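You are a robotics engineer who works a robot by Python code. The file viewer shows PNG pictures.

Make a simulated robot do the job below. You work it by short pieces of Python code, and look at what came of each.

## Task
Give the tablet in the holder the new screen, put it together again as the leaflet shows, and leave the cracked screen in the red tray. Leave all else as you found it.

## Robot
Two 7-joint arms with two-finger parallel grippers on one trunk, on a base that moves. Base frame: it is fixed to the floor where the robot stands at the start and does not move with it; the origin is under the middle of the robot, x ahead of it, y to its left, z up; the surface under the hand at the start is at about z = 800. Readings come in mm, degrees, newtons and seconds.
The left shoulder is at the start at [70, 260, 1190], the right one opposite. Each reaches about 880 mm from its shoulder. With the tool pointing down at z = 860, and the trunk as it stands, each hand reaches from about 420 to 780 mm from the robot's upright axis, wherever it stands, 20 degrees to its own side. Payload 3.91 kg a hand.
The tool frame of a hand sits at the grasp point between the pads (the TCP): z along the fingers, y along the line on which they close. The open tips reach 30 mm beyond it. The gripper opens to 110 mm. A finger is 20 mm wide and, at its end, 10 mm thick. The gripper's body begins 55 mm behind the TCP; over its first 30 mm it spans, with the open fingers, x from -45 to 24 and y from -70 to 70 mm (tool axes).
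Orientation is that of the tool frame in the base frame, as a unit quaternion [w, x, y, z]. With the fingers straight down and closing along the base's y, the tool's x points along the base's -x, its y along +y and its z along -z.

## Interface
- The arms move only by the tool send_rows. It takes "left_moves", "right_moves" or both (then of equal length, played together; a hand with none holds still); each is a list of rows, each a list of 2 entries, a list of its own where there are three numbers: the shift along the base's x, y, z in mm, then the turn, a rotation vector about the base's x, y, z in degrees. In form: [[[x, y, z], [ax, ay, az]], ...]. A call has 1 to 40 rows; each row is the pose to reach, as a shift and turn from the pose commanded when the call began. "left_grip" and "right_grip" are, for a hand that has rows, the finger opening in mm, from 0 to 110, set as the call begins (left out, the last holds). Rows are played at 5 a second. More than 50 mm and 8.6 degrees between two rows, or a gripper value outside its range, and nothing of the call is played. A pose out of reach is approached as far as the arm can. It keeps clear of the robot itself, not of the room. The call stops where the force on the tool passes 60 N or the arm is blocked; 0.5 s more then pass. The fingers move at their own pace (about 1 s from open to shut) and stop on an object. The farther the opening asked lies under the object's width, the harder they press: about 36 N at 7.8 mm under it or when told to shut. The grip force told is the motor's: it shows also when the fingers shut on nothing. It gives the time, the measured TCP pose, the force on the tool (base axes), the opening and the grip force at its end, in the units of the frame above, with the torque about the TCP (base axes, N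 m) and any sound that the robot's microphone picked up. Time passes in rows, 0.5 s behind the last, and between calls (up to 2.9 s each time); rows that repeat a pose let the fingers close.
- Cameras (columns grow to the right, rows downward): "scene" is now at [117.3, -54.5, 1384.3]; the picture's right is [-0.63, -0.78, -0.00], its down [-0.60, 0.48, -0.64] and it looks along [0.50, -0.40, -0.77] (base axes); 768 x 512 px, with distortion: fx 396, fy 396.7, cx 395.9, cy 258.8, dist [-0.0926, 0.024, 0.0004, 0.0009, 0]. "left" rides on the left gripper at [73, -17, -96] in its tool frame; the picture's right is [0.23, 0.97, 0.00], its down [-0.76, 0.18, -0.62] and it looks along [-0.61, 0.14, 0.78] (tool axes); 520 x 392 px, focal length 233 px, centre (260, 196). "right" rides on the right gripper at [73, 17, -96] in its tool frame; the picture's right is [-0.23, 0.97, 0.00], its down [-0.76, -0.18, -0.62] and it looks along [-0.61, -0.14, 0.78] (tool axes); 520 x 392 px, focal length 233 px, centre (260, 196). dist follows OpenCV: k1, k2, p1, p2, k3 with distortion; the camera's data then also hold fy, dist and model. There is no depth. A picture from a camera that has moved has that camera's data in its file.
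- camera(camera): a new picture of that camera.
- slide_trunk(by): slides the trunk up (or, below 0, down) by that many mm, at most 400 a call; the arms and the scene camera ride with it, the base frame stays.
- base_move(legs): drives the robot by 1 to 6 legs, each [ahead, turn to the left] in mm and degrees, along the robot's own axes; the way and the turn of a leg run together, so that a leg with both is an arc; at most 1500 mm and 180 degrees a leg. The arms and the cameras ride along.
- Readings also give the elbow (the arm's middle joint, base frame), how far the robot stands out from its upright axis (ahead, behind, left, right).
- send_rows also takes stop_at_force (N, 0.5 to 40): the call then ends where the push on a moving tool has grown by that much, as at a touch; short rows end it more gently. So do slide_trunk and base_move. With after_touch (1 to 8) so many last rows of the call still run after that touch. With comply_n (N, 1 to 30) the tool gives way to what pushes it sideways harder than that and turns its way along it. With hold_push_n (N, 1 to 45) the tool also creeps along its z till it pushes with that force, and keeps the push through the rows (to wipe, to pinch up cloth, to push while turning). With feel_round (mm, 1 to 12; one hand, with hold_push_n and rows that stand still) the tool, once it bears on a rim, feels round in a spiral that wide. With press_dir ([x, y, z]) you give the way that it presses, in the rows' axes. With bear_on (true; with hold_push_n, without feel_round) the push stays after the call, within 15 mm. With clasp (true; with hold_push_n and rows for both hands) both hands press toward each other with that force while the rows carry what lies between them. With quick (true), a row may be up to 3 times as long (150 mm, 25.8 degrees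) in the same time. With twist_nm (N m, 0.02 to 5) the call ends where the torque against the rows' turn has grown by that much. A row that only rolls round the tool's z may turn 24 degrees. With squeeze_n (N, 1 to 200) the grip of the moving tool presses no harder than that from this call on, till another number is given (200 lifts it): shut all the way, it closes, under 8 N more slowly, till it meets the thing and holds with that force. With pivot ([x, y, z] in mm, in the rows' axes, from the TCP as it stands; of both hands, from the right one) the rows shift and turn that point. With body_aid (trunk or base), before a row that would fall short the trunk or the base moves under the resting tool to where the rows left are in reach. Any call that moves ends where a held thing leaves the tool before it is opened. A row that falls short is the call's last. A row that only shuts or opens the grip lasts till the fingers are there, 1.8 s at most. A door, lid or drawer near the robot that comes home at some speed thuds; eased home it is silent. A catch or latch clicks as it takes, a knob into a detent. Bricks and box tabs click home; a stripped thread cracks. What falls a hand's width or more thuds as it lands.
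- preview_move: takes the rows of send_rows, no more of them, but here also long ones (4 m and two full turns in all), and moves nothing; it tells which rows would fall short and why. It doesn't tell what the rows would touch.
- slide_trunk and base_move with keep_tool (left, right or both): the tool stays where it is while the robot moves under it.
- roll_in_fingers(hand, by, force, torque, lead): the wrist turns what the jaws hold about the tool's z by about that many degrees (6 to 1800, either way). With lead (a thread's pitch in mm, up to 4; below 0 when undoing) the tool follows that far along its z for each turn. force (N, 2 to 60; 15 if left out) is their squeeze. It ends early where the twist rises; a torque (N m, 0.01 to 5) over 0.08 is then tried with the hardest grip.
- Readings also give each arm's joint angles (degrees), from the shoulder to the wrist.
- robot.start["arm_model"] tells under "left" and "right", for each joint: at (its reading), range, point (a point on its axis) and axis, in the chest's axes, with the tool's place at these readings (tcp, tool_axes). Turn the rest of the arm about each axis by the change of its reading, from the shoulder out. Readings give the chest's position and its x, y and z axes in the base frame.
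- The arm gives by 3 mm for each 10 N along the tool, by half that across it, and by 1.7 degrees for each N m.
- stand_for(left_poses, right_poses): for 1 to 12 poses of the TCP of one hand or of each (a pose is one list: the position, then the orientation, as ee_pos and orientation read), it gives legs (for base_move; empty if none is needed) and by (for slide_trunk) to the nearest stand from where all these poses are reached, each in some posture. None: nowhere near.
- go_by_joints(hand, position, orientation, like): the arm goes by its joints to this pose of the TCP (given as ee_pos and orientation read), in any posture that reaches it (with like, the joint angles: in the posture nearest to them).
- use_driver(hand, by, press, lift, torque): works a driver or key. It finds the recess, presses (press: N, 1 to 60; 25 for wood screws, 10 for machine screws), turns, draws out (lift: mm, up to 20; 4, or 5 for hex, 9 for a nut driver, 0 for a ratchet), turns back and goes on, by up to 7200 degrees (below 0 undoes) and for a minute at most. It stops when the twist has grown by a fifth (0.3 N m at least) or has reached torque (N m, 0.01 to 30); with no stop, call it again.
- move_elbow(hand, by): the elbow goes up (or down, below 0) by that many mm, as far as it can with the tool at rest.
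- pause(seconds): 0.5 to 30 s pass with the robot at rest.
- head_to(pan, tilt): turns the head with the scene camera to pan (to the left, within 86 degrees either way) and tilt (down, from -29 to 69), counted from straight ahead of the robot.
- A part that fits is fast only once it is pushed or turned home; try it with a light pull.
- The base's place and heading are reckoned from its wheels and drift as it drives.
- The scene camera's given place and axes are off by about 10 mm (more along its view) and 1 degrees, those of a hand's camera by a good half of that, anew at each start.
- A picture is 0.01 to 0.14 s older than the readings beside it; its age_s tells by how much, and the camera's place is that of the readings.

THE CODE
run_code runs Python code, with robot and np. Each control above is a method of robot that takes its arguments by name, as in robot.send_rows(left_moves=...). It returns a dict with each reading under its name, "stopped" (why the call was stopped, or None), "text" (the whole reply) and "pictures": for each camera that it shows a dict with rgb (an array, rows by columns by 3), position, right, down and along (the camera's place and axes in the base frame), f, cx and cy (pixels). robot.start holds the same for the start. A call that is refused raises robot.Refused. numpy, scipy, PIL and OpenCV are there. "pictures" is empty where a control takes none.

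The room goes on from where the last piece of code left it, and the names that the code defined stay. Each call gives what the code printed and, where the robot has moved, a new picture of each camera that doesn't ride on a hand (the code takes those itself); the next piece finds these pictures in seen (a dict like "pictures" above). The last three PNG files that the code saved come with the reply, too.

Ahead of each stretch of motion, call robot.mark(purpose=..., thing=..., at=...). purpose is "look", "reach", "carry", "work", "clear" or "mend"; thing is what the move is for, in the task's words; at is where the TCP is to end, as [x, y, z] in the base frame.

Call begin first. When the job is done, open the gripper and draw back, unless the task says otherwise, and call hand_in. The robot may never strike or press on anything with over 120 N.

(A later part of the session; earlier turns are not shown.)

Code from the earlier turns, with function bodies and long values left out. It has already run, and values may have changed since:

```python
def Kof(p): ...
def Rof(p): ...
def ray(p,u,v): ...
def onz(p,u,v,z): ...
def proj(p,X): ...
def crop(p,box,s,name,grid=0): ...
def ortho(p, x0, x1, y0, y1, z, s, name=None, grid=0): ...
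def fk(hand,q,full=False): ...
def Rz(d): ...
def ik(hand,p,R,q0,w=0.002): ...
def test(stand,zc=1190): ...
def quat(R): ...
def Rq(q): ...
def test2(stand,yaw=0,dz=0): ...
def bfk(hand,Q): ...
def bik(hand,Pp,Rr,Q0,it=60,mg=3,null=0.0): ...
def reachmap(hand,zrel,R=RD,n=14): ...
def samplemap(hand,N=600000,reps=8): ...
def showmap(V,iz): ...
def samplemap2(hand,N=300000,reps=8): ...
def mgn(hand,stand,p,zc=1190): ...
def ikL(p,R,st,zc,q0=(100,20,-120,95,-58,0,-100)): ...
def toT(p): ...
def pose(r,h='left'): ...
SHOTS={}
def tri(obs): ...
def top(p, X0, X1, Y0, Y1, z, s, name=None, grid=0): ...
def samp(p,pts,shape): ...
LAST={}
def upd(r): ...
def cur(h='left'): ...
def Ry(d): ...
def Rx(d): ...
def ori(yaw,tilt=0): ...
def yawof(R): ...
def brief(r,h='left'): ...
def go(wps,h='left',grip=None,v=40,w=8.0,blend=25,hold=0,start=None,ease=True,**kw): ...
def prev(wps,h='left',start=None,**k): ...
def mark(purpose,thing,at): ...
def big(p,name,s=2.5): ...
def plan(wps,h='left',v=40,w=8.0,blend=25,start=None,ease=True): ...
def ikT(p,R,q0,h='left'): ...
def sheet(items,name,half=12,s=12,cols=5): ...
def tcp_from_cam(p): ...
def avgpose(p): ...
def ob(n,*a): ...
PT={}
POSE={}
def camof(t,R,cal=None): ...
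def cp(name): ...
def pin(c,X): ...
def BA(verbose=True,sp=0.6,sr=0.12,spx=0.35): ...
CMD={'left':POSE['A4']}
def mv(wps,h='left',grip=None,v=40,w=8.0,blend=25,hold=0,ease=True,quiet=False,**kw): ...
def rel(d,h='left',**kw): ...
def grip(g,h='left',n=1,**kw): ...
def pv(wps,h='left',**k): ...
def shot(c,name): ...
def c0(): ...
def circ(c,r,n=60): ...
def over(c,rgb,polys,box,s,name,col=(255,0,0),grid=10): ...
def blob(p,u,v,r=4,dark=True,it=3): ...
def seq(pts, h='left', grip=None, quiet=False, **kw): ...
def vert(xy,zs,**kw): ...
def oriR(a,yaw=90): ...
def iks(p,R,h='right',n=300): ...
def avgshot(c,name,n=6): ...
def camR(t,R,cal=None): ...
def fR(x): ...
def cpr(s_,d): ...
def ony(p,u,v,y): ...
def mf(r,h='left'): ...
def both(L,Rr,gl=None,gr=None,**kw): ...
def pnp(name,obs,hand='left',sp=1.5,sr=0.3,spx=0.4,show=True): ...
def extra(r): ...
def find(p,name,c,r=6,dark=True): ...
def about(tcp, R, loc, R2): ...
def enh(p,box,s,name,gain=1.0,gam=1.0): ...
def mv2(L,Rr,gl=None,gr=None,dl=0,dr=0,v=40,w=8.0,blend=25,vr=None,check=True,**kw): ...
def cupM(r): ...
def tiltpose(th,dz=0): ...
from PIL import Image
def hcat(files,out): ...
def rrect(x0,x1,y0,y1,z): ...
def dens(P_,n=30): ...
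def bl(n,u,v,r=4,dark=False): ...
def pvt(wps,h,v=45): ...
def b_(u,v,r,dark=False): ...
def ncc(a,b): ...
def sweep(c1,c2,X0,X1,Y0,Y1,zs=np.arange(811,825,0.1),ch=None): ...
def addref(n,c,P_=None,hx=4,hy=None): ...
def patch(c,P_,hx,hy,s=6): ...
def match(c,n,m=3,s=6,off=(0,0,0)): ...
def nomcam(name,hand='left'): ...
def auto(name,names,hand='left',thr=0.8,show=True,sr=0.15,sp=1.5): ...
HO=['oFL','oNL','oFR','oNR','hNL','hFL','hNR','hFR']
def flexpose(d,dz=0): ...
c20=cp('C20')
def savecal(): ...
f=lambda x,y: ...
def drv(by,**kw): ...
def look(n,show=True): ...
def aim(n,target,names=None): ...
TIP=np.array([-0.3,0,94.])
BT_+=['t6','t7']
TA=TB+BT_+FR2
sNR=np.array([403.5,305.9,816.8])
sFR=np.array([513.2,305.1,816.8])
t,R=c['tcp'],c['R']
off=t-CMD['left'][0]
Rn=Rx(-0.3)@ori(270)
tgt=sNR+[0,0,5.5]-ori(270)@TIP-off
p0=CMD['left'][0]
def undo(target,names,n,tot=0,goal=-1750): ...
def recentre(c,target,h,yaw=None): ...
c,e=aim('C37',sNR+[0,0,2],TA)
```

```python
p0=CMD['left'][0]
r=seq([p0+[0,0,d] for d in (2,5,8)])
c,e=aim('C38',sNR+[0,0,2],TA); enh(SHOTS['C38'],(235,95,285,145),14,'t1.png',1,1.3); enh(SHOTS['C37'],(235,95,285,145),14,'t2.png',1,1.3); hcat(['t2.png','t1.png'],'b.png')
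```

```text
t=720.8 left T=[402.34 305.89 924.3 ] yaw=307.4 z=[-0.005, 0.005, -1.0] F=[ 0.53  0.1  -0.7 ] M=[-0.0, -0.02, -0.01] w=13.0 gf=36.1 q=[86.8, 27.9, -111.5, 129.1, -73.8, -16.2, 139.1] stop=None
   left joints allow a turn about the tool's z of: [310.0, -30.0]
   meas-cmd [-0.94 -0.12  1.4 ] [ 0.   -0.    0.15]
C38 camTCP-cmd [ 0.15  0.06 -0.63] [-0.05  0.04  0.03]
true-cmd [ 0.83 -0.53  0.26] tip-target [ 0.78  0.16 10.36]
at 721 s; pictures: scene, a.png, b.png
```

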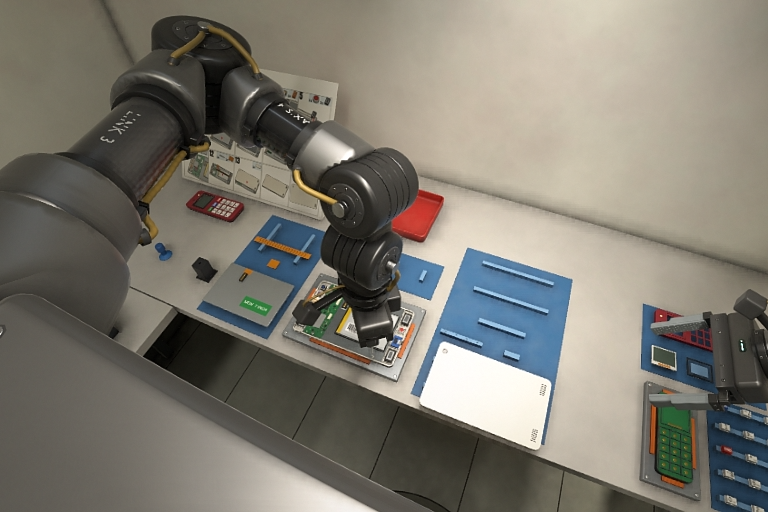

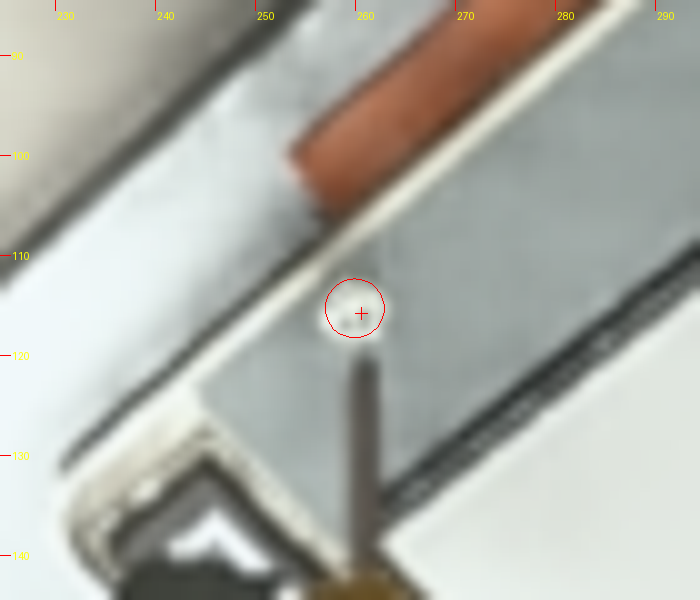

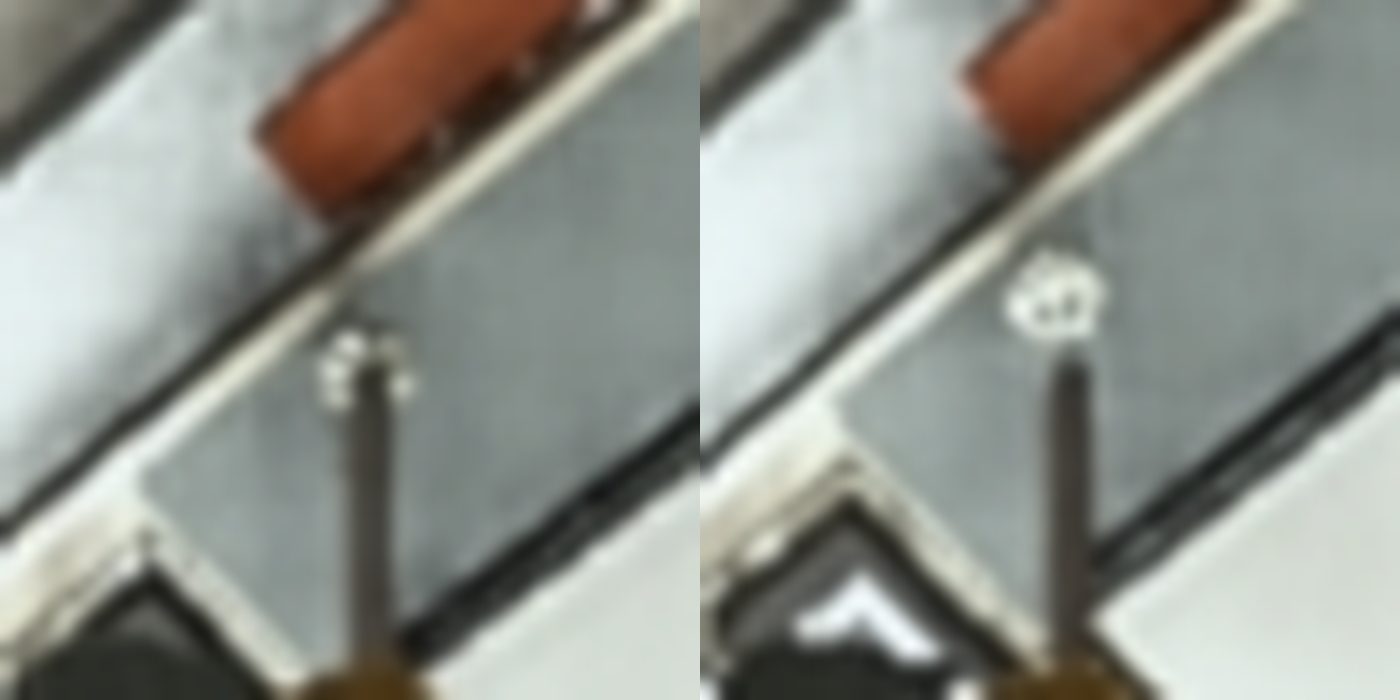

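```python
for n in ('A1','A2','A3','A4','A5','A6','A7','C20','C21'):
    c_=cp(n) if n in POSE else None
    t,R=avgpose(SHOTS[n]); c_=camof(t,R); print(n,np.round(c_['position']),np.round(pin(c_,[700.8,600,880])))
enh(SHOTS['C20'],(470,262,520,310),16,'t1.png'); enh(SHOTS['C20'],(420,195,520,295),8,'t2.png'); hcat(['t1.png','t2.png'],'a.png')
Image.fromarray(SHOTS['A3']['rgb']).resize((1560,1176),Image.LANCZOS).crop((0,0,1560,900)).save('b.png')
```

```text
A1 [ 492.  254. 1071.] [-27. 232.]
A2 [ 561.  707. 1078.] [339. 152.]
A3 [ 569.  878. 1012.] [546. 166.]
A4 [ 456.  910. 1029.] [492. 293.]
A5 [462. 915. 946.] [543. 373.]
A6 [462. 915. 946.] [543. 373.]
A7 [ 493.  818. 1061.] [414. 248.]
C20 [ 475.  746. 1077.] [423. 214.]
C21 [ 469.  786. 1067.] [568. 156.]
at 721 s; pictures: a.png, b.png
```

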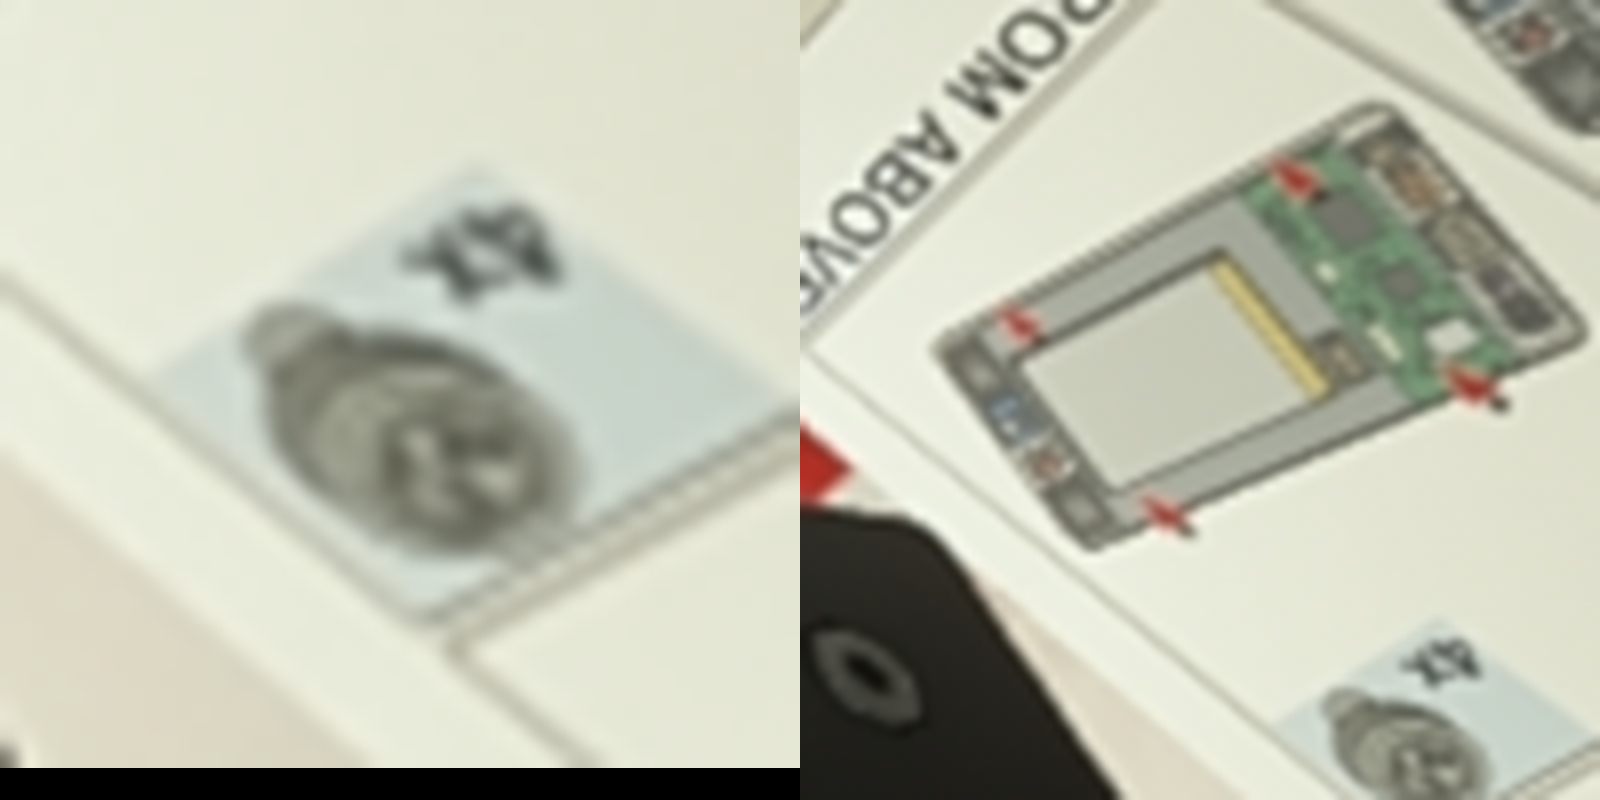

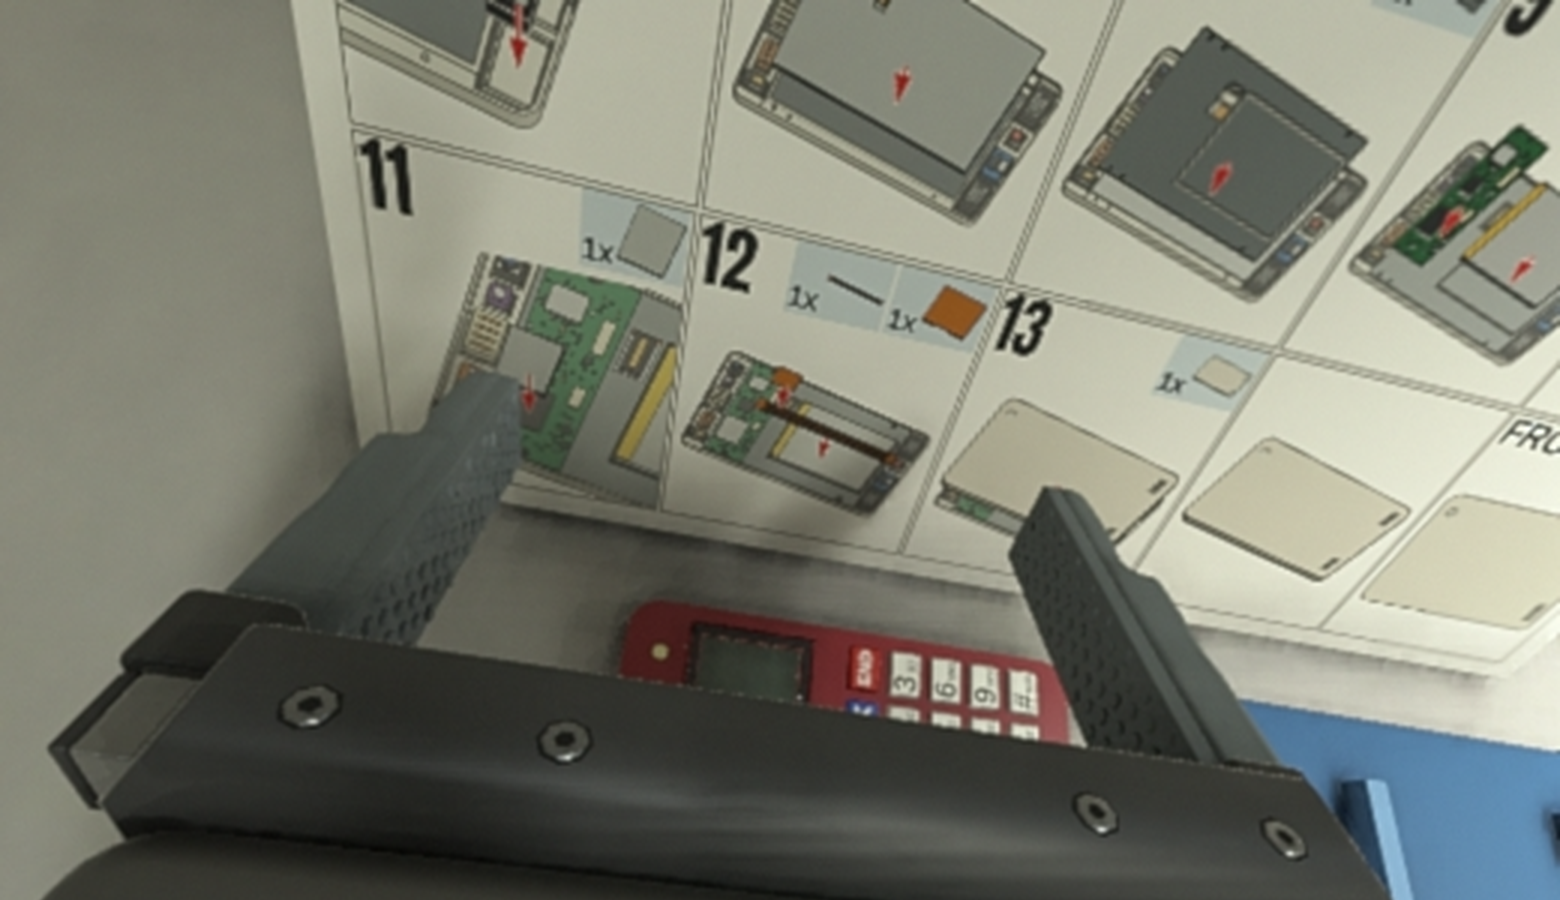

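```python
o=(PT['j34']+PT['j23'])/2; up=(PT['x34']+PT['x23'])/2-o; ey=PT['j34']-PT['j23']; ey/=np.linalg.norm(ey); up-=ey*(up@ey); up/=np.linalg.norm(up)
def leaf(c,a0,a1,b0,b1,s,name):
    A,B=np.meshgrid(np.arange(a0,a1,1/s),np.arange(b1,b0,-1/s)); P_=o+A.reshape(-1,1)*ey+B.reshape(-1,1)*up
    Image.fromarray(samp(c,P_,A.shape)).save(name)
leaf(c20,165,205,140,180,18,'t1.png'); leaf(cp('A2'),165,205,140,180,18,'t2.png'); hcat(['t1.png','t2.png'],'a.png')
leaf(cp('A2'),-60,210,80,180,6,'b.png'); leaf(cp('A3'),-130,130,80,180,6,'c.png')
```

```text
at 721 s; pictures: a.png, b.png, c.png
```

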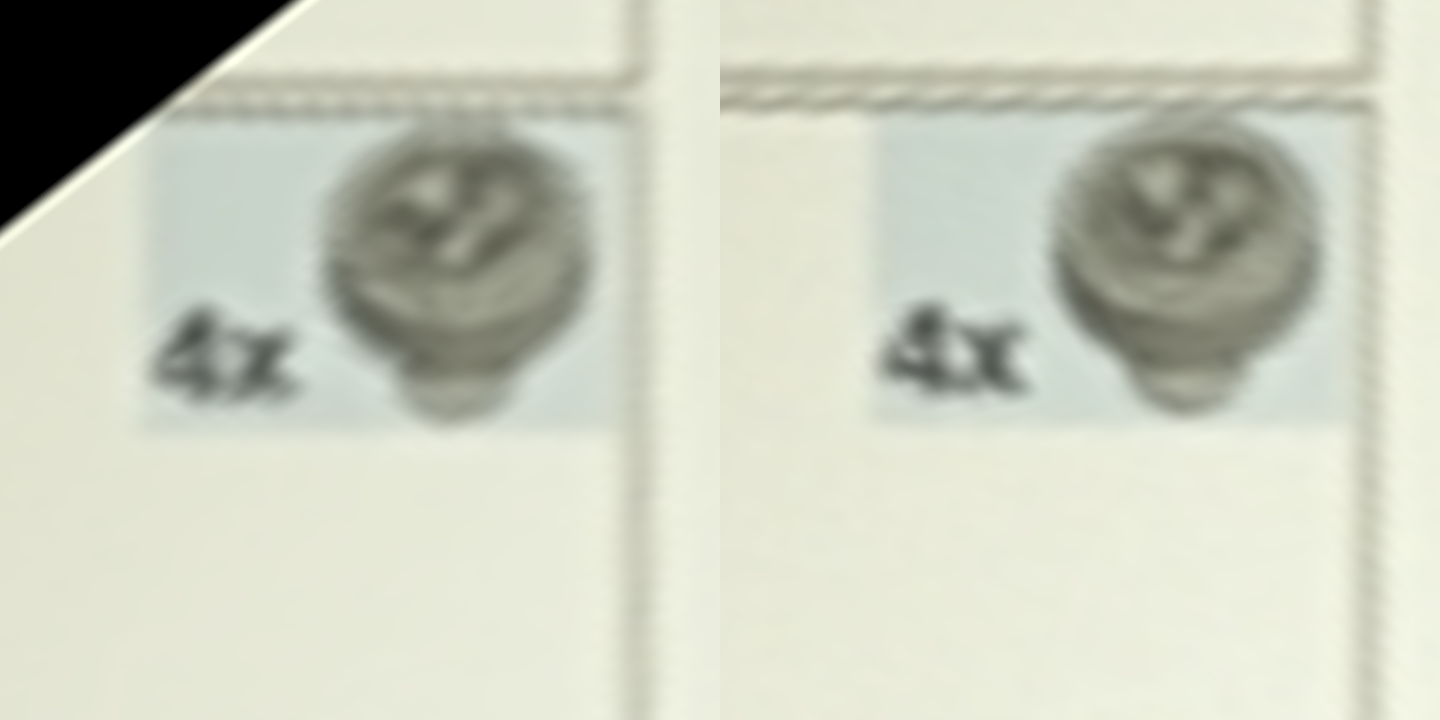

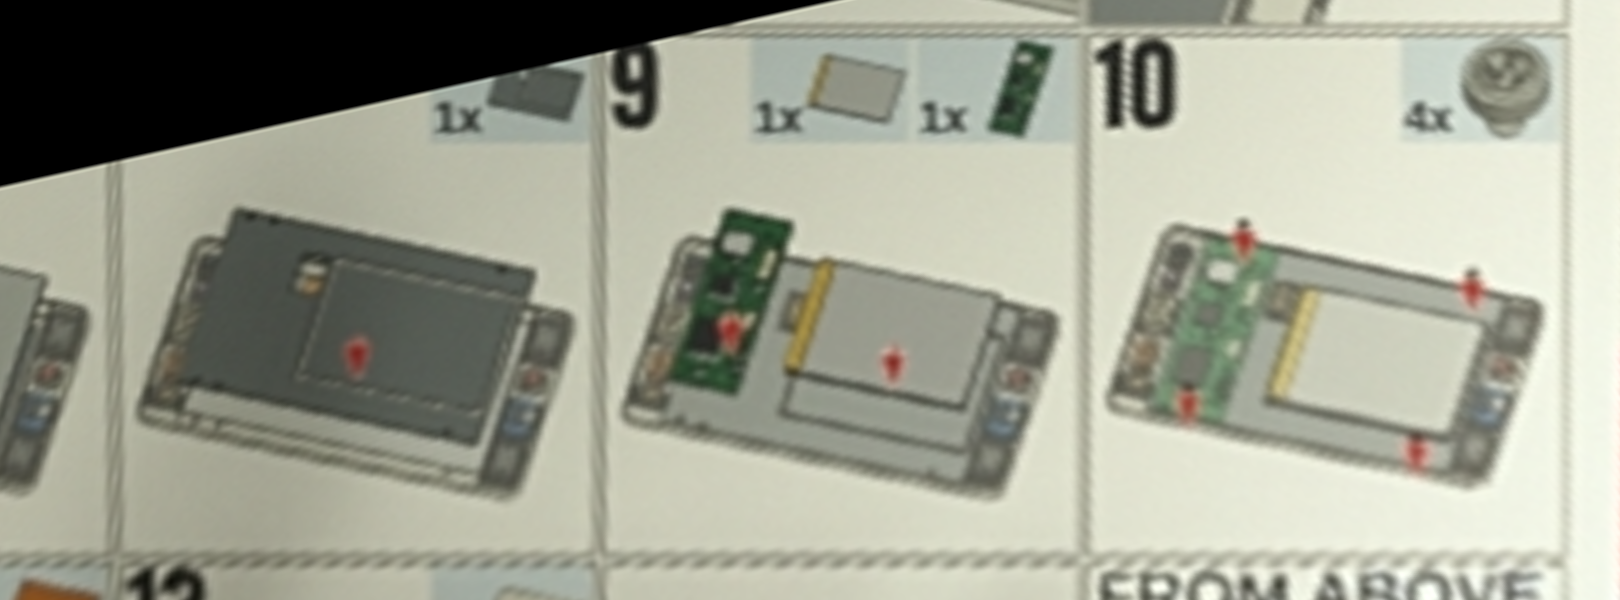

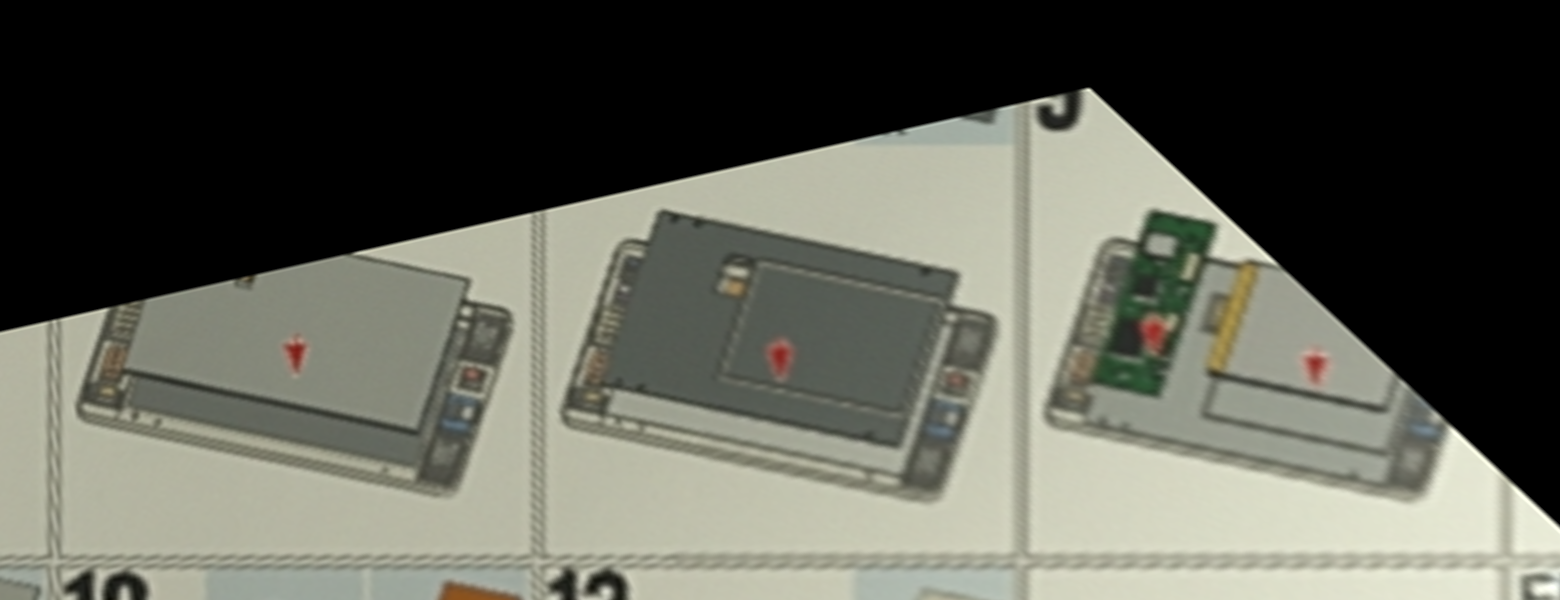

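```python
r=seq([recentre(c,sNR+[0,0,2.7],6.0)],quiet=True)
c,e=aim('C39',sNR+[0,0,2.7],TA)
if np.hypot(*e[:2])<0.9:
    r=drv(-900,press=10,lift=4); c,e=aim('C40',sNR+[0,0,3],TA)
```

```text
C39 camTCP-cmd [-0.83  0.26 -0.7 ] [-0.01 -0.24 -0.01]
true-cmd [-0.63 -0.22 -3.05] tip-target [-1.1   0.75  2.7 ]
at 722 s; pictures: scene, a.png
```

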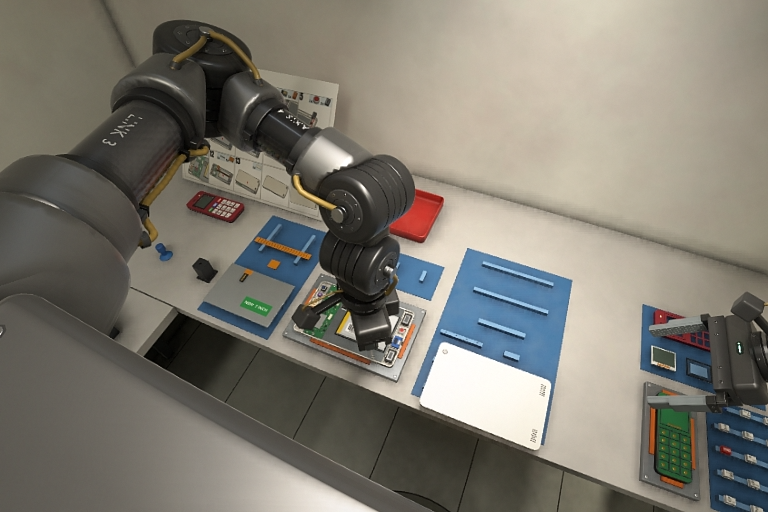

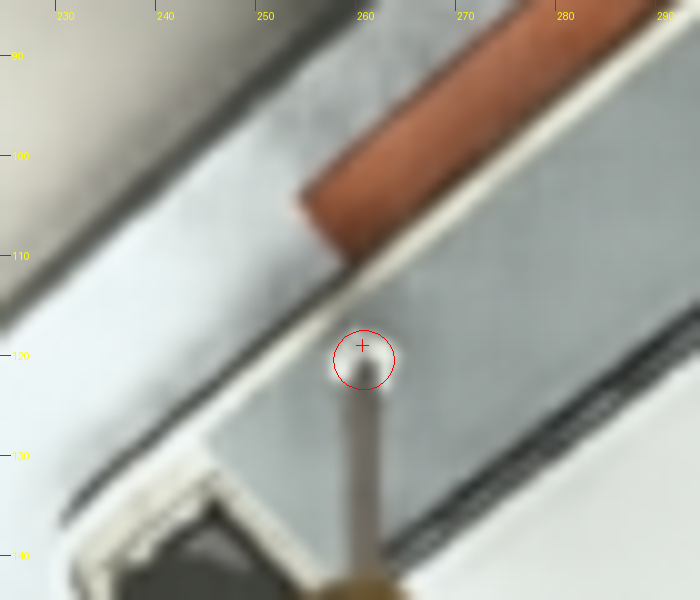

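```python
print(LAST['chest position'],LAST['trunk travel left (down, up)'],pose(LAST,'left')[0]-CMD['left'][0])
r=upd(robot.pause(seconds=0.5)); print(r['chest position'],pose(r,'left')[0]-CMD['left'][0],mf(r))
p=avgshot('left','C39b',6); c=auto('C39b',TA,thr=0.7); print(c['tcp']+c['R']@TIP-sNR)
c=auto('C38',TA,thr=0.7); c=auto('C39',TA,thr=0.7); c=auto('C39b',TA,thr=0.7,show=False)
```

```text
[129.6, 0.0, 1294.1] [-804.0, 136.0] [-0.66  1.77  1.66]
[129.4, 0.0, 1294.3] [-0.46  1.73  1.56] [-0.18  0.23 -0.04]
C39b camTCP-cmd [-0.63  0.22 -0.84] [ 0.03 -0.23  0.03]
C39b true-cmd [ 0.17 -0.43 -1.47  0.44 -0.51 -0.18] res px {'dot3': [0.4, 0.3], 'dotp': [1.5, 0.0], 'ant': [-1.0, 0.2], 'mk1': [-1.1, -0.1], 'chNL': [0.2, 0.7], 'chFR': [0.9, -0.0], 'smd1': [0.3, 0.3], 'bchip': [-0.3, -0.3], 't1': [-0.1, -0.1], 't2': [-0.2, -0.2], 't3': [-0.1, 0.0], 't4': [0.3, -0.2], 't5': [-0.4, -0.3], 'ycF': [-0.1, 0.0], 'ycN': [-0.3, 0.1], 't6': [-0.1, -0.1], 't7': [0.6, -0.5]}
[-0.3   0.47  6.98]
C38 true-cmd [ 0.83 -0.53  0.26  0.22 -0.29 -0.24] res px {'dot3': [0.7, -0.1], 'ant': [-0.5, 0.2], 'mk1': [-1.0, -0.1], 'chNL': [-0.1, 0.5], 'chFR': [1.2, -0.0], 'smd1': [0.4, 0.5], 'bchip': [0.0, -0.1], 't1': [-0.0, -0.0], 't2': [-0.2, -0.3], 't3': [-0.1, 0.1], 't4': [0.3, -0.3], 't5': [-0.4, -0.2], 'ycF': [-0.0, 0.1], 'ycN': [-0.1, 0.4], 't6': [-0.1, -0.0], 't7': [0.3, -0.5]}
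C39 true-cmd [-0.63 -0.22 -3.05  0.49 -0.51 -0.17] res px {'dot1': [0.3, 0.2], 'dot3': [0.3, 0.2], 'dotp': [1.5, 0.0], 'ant': [-1.0, 0.2], 'mk1': [-1.2, -0.2], 'chNL': [0.2, 0.3], 'chFR': [0.9, -0.1], 'shNL': [-0.3, 0.2], 'smd1': [0.3, 0.4], 'bchip': [-0.3, -0.2], 't1': [-0.0, -0.0], 't2': [-0.2, -0.3], 't3': [-0.1, 0.0], 't4': [0.2, -0.4], 't5': [-0.3, -0.2], 'ycF': [-0.1, 0.0], 'ycN': [-0.2, 0.0], 't6': [0.0, 0.0], 't7': [0.3, -0.6]}
at 722 s; pictures: scene
```

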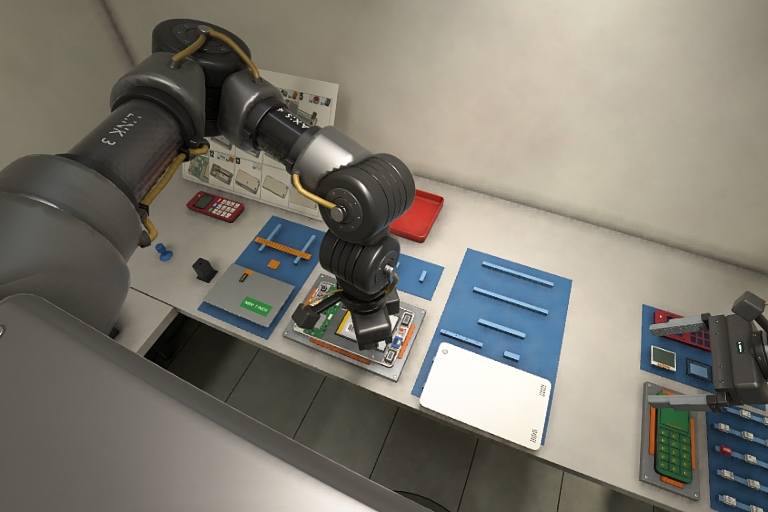

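```python
r=drv(-900,press=10,lift=4); c,e=aim('C40',sNR+[0,0,3],TA)
```

```text
t=788.4 left T=[400.93 303.93 919.2 ] yaw=302.7 z=[-0.008, 0.011, -1.0] F=[ 0.35 -0.27 -0.1 ] M=[0.02, -0.02, -0.01] w=13.1 gf=36.0 q=[79.8, 28.7, -104.4, 127.1, -80.4, -18.3, 133.2] stop=None
   turned: -181.0
dt 66.39999999999998
C40 camTCP-cmd [ 2.78  0.05 -1.33] [ 0.08 -0.14  0.02]
true-cmd [ 5.04  1.69 -4.37] tip-target [ 1.78 -0.02  1.03]
at 788 s; pictures: scene, a.png
```

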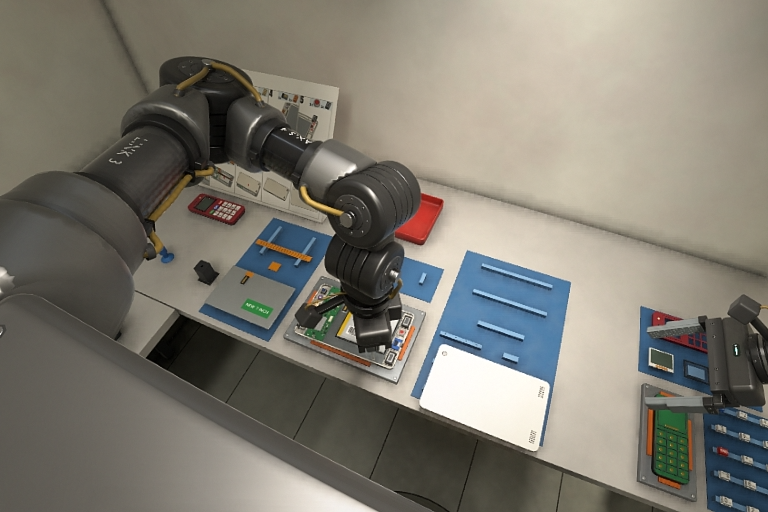

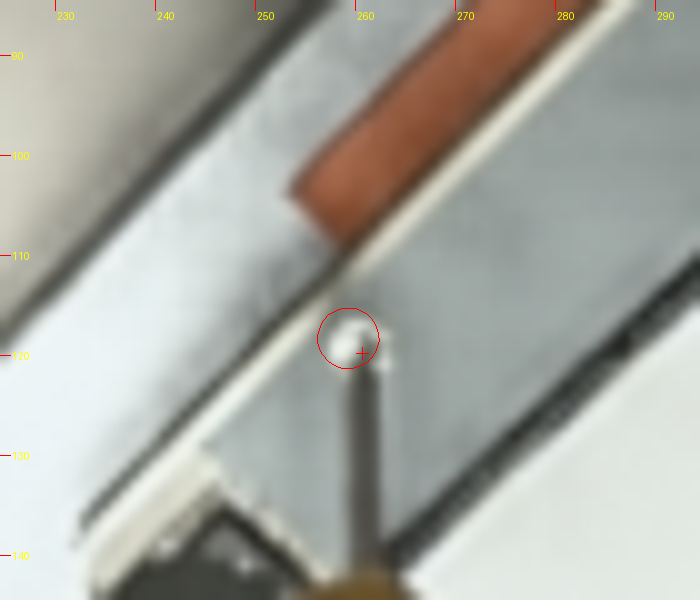

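```python
p=avgshot('left','C40b',8); c=auto('C40b',TA,thr=0.7,sp=3); print(c['tcp']+c['R']@TIP-sNR, LAST['chest position'])
c=auto('C40b',BT_,thr=0.7,sp=3); print(c['tcp']+c['R']@TIP-sNR)
top(c,392,416,293,320,818.3,24,'t1.png',5); top(auto('C38',BT_,thr=0.7,show=False),392,416,293,320,818.3,24,'t2.png',5); hcat(['t1.png','t2.png'],'a.png')
p=avgshot('scene','Sx',8); u,v=proj(p,sNR)[0]; u=int(u-2); v=int(v-5); enh(p,(u-20,v-22,u+20,v+18),17.5,'b.png')
```

```text
C40b camTCP-cmd [ 2.78  0.05 -1.33] [ 0.08 -0.14  0.02]
C40b true-cmd [ 5.13  1.66 -4.53 -0.28  0.05 -0.04] res px {'chNL': [-0.4, 0.3], 'chFR': [0.3, -0.5], 'smd1': [-0.7, -0.1], 'bchip': [-0.0, -0.6], 't1': [-0.1, 0.8], 't2': [-0.3, 0.3], 't4': [-0.0, -0.4], 't5': [0.2, -0.1], 'ycN': [1.4, 0.5], 'bcF': [0.4, 0.4], 't6': [-0.6, 0.1], 't7': [0.3, -0.4]}
[ 1.87 -0.01  3.87] [130.0, -0.6, 1300.7]
C40b true-cmd [ 3.94  1.32 -3.07  0.08 -0.11 -0.3 ] res px {'t1': [-0.2, 0.3], 't2': [-0.3, -0.0], 't3': [-0.0, 0.5], 't4': [0.1, -0.4], 't5': [-0.1, -0.1], 'ycF': [0.1, 0.8], 'bcF': [0.8, -0.1], 't6': [-0.3, -0.2], 't7': [0.4, -0.6]}
[0.95 0.24 5.34]
at 788 s; pictures: a.png, b.png
```

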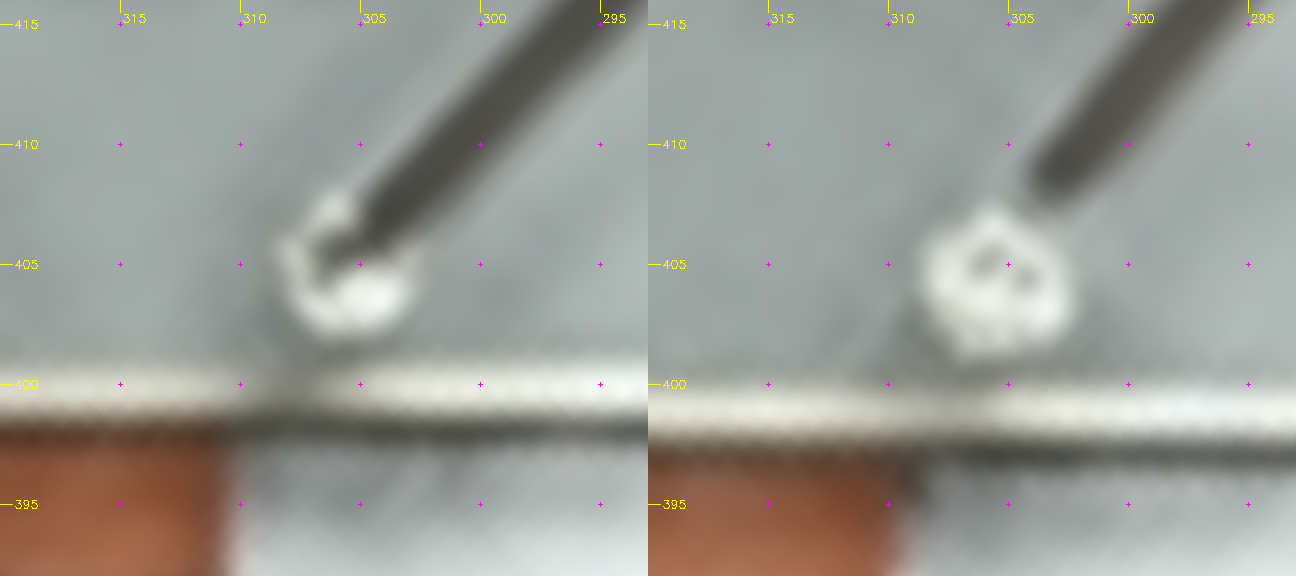

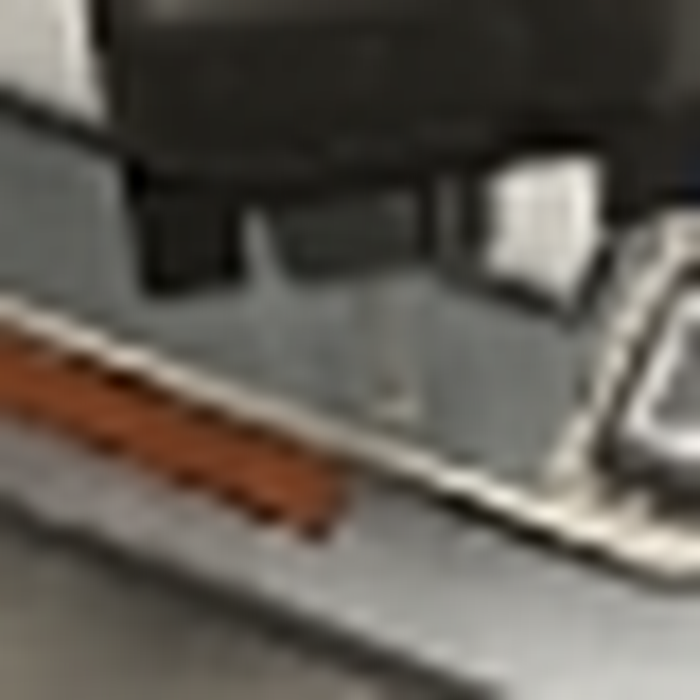

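```python
r=upd(robot.pause(seconds=0.5)) if False else None
p0,Rc=CMD['left']
tgt=np.array([513.2-2.2,305.1-0.3,817.2+5.5+94+2.0])
mark('work','screw',tgt)
dR=c['R']@Rc.T
r=mv([(p0+[0,0,7],Rc),((tgt[0]-8,tgt[1],tgt[2]+7),ori(245)),(tgt,ori(240))],v=22,blend=3,hold=3)
c,e=aim('C41',sFR+[0,0,0.4],TA); print(np.round(c['R'][:,2],4))
```

```text
t=791.0 left T=[511.57 307.01 919.8 ] yaw=240.5 z=[0.0, -0.004, -1.0] F=[-0.9  -0.43  0.7 ] M=[0.02, -0.02, -0.01] w=13.1 gf=35.5 q=[89.5, 26.7, -114.6, 105.3, -65.8, -6.8, 50.1] stop=None
   left joints allow a turn about the tool's z of: [230.0, -120.0]
   meas-cmd [0.57 2.21 1.1 ] [-0.25 -0.03  0.53]
C41 camTCP-cmd [ 0.67  0.94 -2.4 ] [-0.2   0.12  0.44]
true-cmd [ 1.4   0.36 -2.34] tip-target [-0.51 -0.32  5.16]
[ 0. -0. -1.]
at 791 s; pictures: scene, a.png
```

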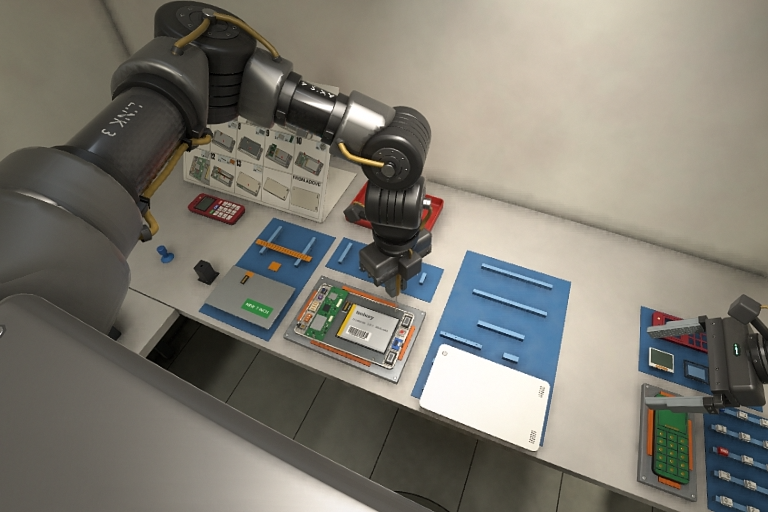

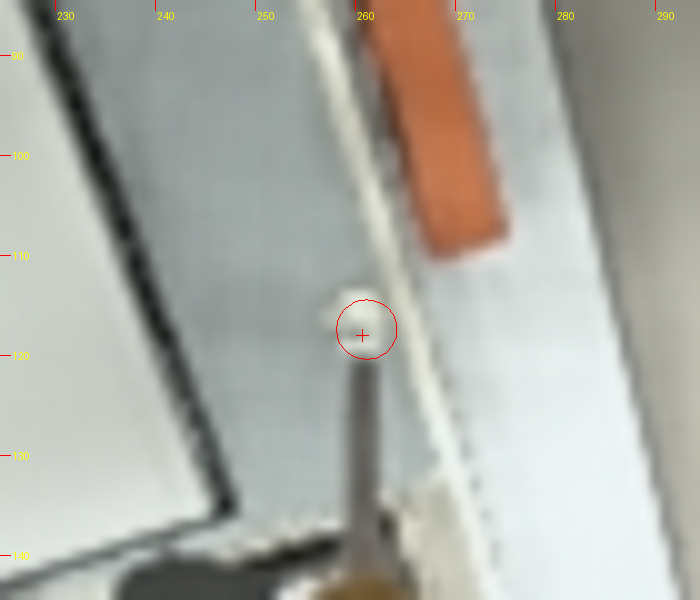

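```python
sFR=onz(c,225+359/10-.5,85+321/10-.5,816.8); print(sFR)
tot=0
for i in range(4):
    r=drv(-2800-tot if tot>-2200 else -700,press=10,lift=4); tot+=r.get('turned',0); print('tot',tot)
    if r['stopped'] or tot<-2750: break
    upd(robot.pause(seconds=0.5))
    p=avgshot('left','C42_%d'%i,4); c=auto('C42_%d'%i,TA,thr=0.7,show=False,sp=3); e=c['tcp']+c['R']@TIP-sFR; print('tip-target',e)
    if np.hypot(*e[:2])>1.9 or not 2<e[2]<11 or r['turned']>-300: break
c,e=aim('C42',sFR+[0,0,3],TA)
```

```text
[512.74 305.92 816.8 ]
t=866.2 left T=[510.87 306.03 916.  ] yaw=330.1 z=[-0.006, 0.004, -1.0] F=[ 0.16 -0.75  0.  ] M=[-0.02, 0.01, 0.01] w=13.0 gf=35.7 q=[76.1, 29.2, -91.5, 102.7, -84.8, -13.4, 135.7] stop=None
   turned: -131.0
dt 75.20000000000005
tot -131.0
C42_0 camTCP-cmd [ 1.57  0.56 -3.02] [ 0.02  0.07 -0.07]
tip-target [0.39 0.25 1.4 ]
C42 camTCP-cmd [ 1.57  0.56 -3.02] [ 0.02  0.07 -0.07]
true-cmd [ 2.51  0.67 -3.67] tip-target [ 0.36  0.24 -1.47]
at 867 s; pictures: scene, a.png
```

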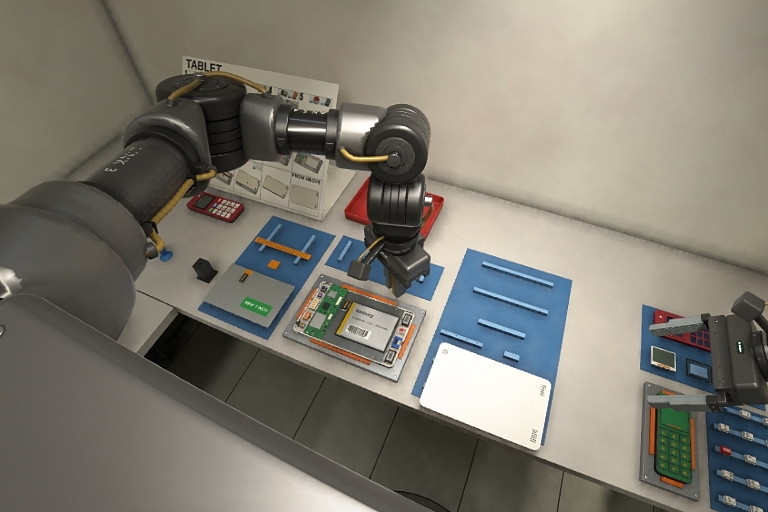

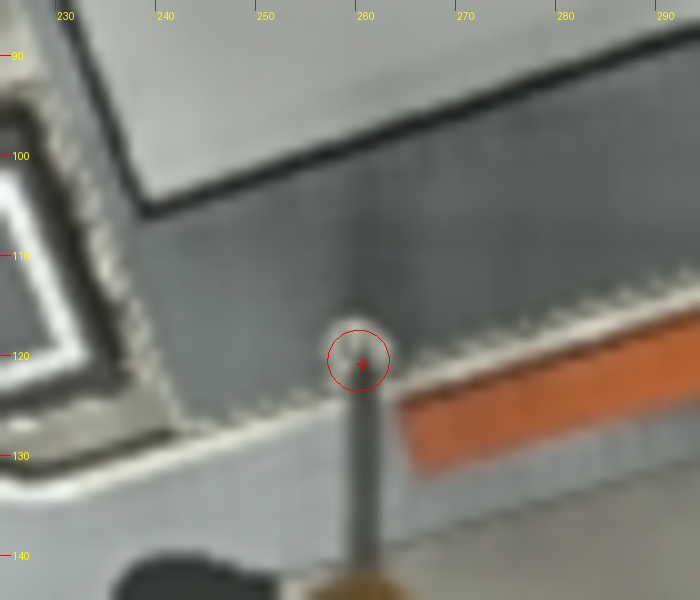

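```python
import time; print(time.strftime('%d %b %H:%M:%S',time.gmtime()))
r=seq([CMD['left'][0]+[0,0,2.5]],quiet=True)
for i in range(3):
    r=drv(-2800-tot if tot>-2200 else -700,press=10,lift=4); tot+=r.get('turned',0); print('tot',tot)
    if r['stopped'] or tot<-2750: break
    upd(robot.pause(seconds=0.5))
    p=avgshot('left','C43_%d'%i,4); c=auto('C43_%d'%i,TA,thr=0.7,show=False,sp=3); e=c['tcp']+c['R']@TIP-sFR; print('tip-target',e)
    if np.hypot(*e[:2])>1.9 or not 2<e[2]<11 or r['turned']>-300: break
c,e=aim('C43',sFR+[0,0,3],TA); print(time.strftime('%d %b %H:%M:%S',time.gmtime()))
```

```text
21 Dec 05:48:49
t=945.0 left T=[511.36 305.93 916.7 ] yaw=330.0 z=[-0.004, -0.006, -1.0] F=[0.94 0.63 0.5 ] M=[0.01, -0.0, 0.0] w=13.0 gf=35.9 q=[75.0, 29.6, -90.4, 102.4, -84.8, -14.2, 134.5] stop=None
   turned: -161.0
dt 77.60000000000002
tot -292.0
C43_0 camTCP-cmd [ 1.54 -0.01 -2.6 ] [-0.05 -0.1  -0.07]
tip-target [ 0.89 -0.2   3.81]
C43 camTCP-cmd [ 1.54 -0.01 -2.6 ] [-0.05 -0.1  -0.07]
true-cmd [ 2.35  1.34 -2.03] tip-target [ 0.87 -0.21  0.88]
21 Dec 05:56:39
at 946 s; pictures: scene, a.png
```

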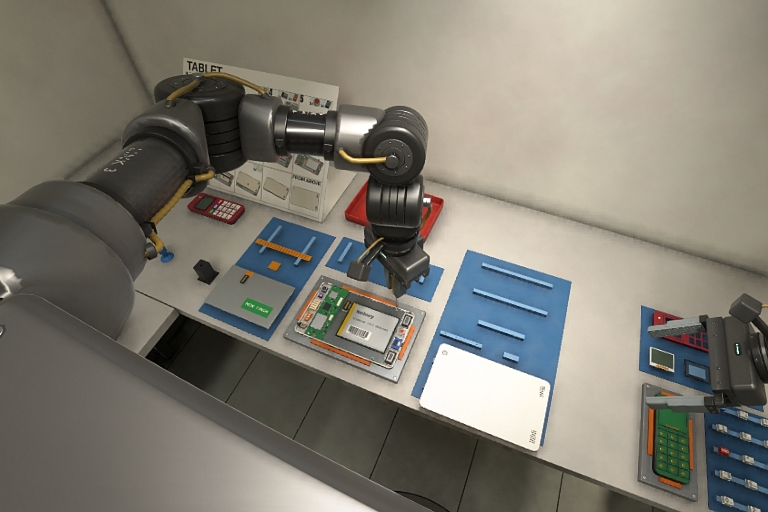

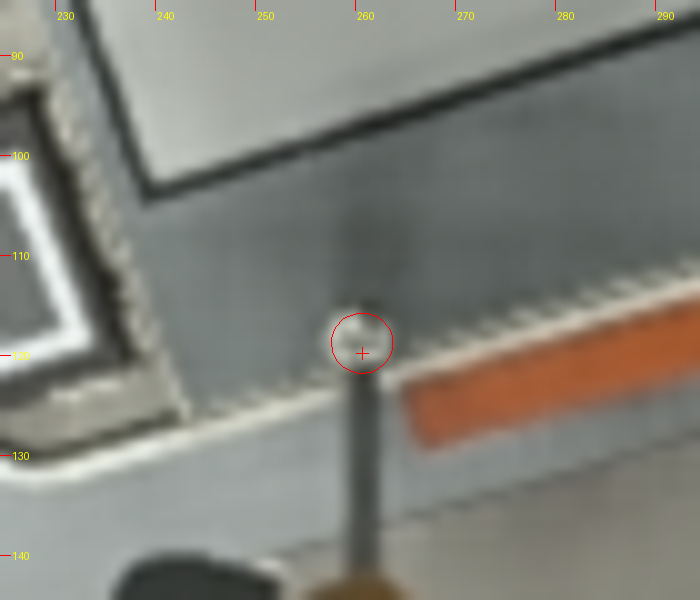

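```python
from scipy.sparse import lil_matrix
def collect(shots,names,thr=0.8):
    O=[]
    for s_ in shots:
        c=cp(s_)
        for n in names:
            b=match(c,n,2.0)
            if b and b[1]>thr: O.append((s_,n,pin(c,b[0]),b[1]))
    return O
fixed=['C1','C2','C3','C6','C7','C9','C11','C14','C15','C17','C24']
moved=['C25','C26','C27','C28','C29','C30','C31','C32','C33','C34','C35','C36','C37','C38','C39b','C40b','C41','C42','C43']
for s_ in fixed:
    if s_ not in POSE: auto(s_,TA+HO,thr=0.75,show=False)
for s_ in moved: auto(s_,TA,thr=0.75,show=False,sp=3,sr=0.3)
O=collect(fixed,TA+HO)+collect(moved,TA)
print(len(O)); 
from collections import Counter; print(Counter(o[1] for o in O)); print(Counter(o[0] for o in O))
```

```text
419
Counter({'chNL': 25, 'chFR': 25, 'smd1': 23, 'dotp': 22, 'ant': 21, 'ycF': 20, 't1': 18, 'mk1': 18, 't3': 17, 'dot3': 17, 'ycN': 16, 'smd3': 16, 't2': 15, 't5': 15, 'dot1': 15, 'shNL': 15, 't6': 15, 't7': 12, 'spF': 10, 'oFL': 10, 'oNL': 10, 'hFL': 9, 'blue': 9, 'bcN': 8, 'red': 8, 'bcF': 7, 't4': 5, 'spN': 5, 'bchip': 4, 'oNR': 3, 'oFR': 2, 'hNL': 2, 'hNR': 1, 'hFR': 1})
Counter({'C30': 19, 'C14': 18, 'C29': 18, 'C2': 17, 'C15': 17, 'C28': 17, 'C9': 16, 'C17': 16, 'C31': 16, 'C24': 15, 'C1': 14, 'C6': 14, 'C7': 14, 'C34': 14, 'C35': 14, 'C37': 14, 'C38': 14, 'C39b': 14, 'C3': 13, 'C11': 13, 'C36': 13, 'C41': 13, 'C33': 12, 'C40b': 12, 'C25': 11, 'C32': 11, 'C42': 11, 'C43': 11, 'C26': 9, 'C27': 9})
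at 946 s; pictures: none, as the robot has not moved
```

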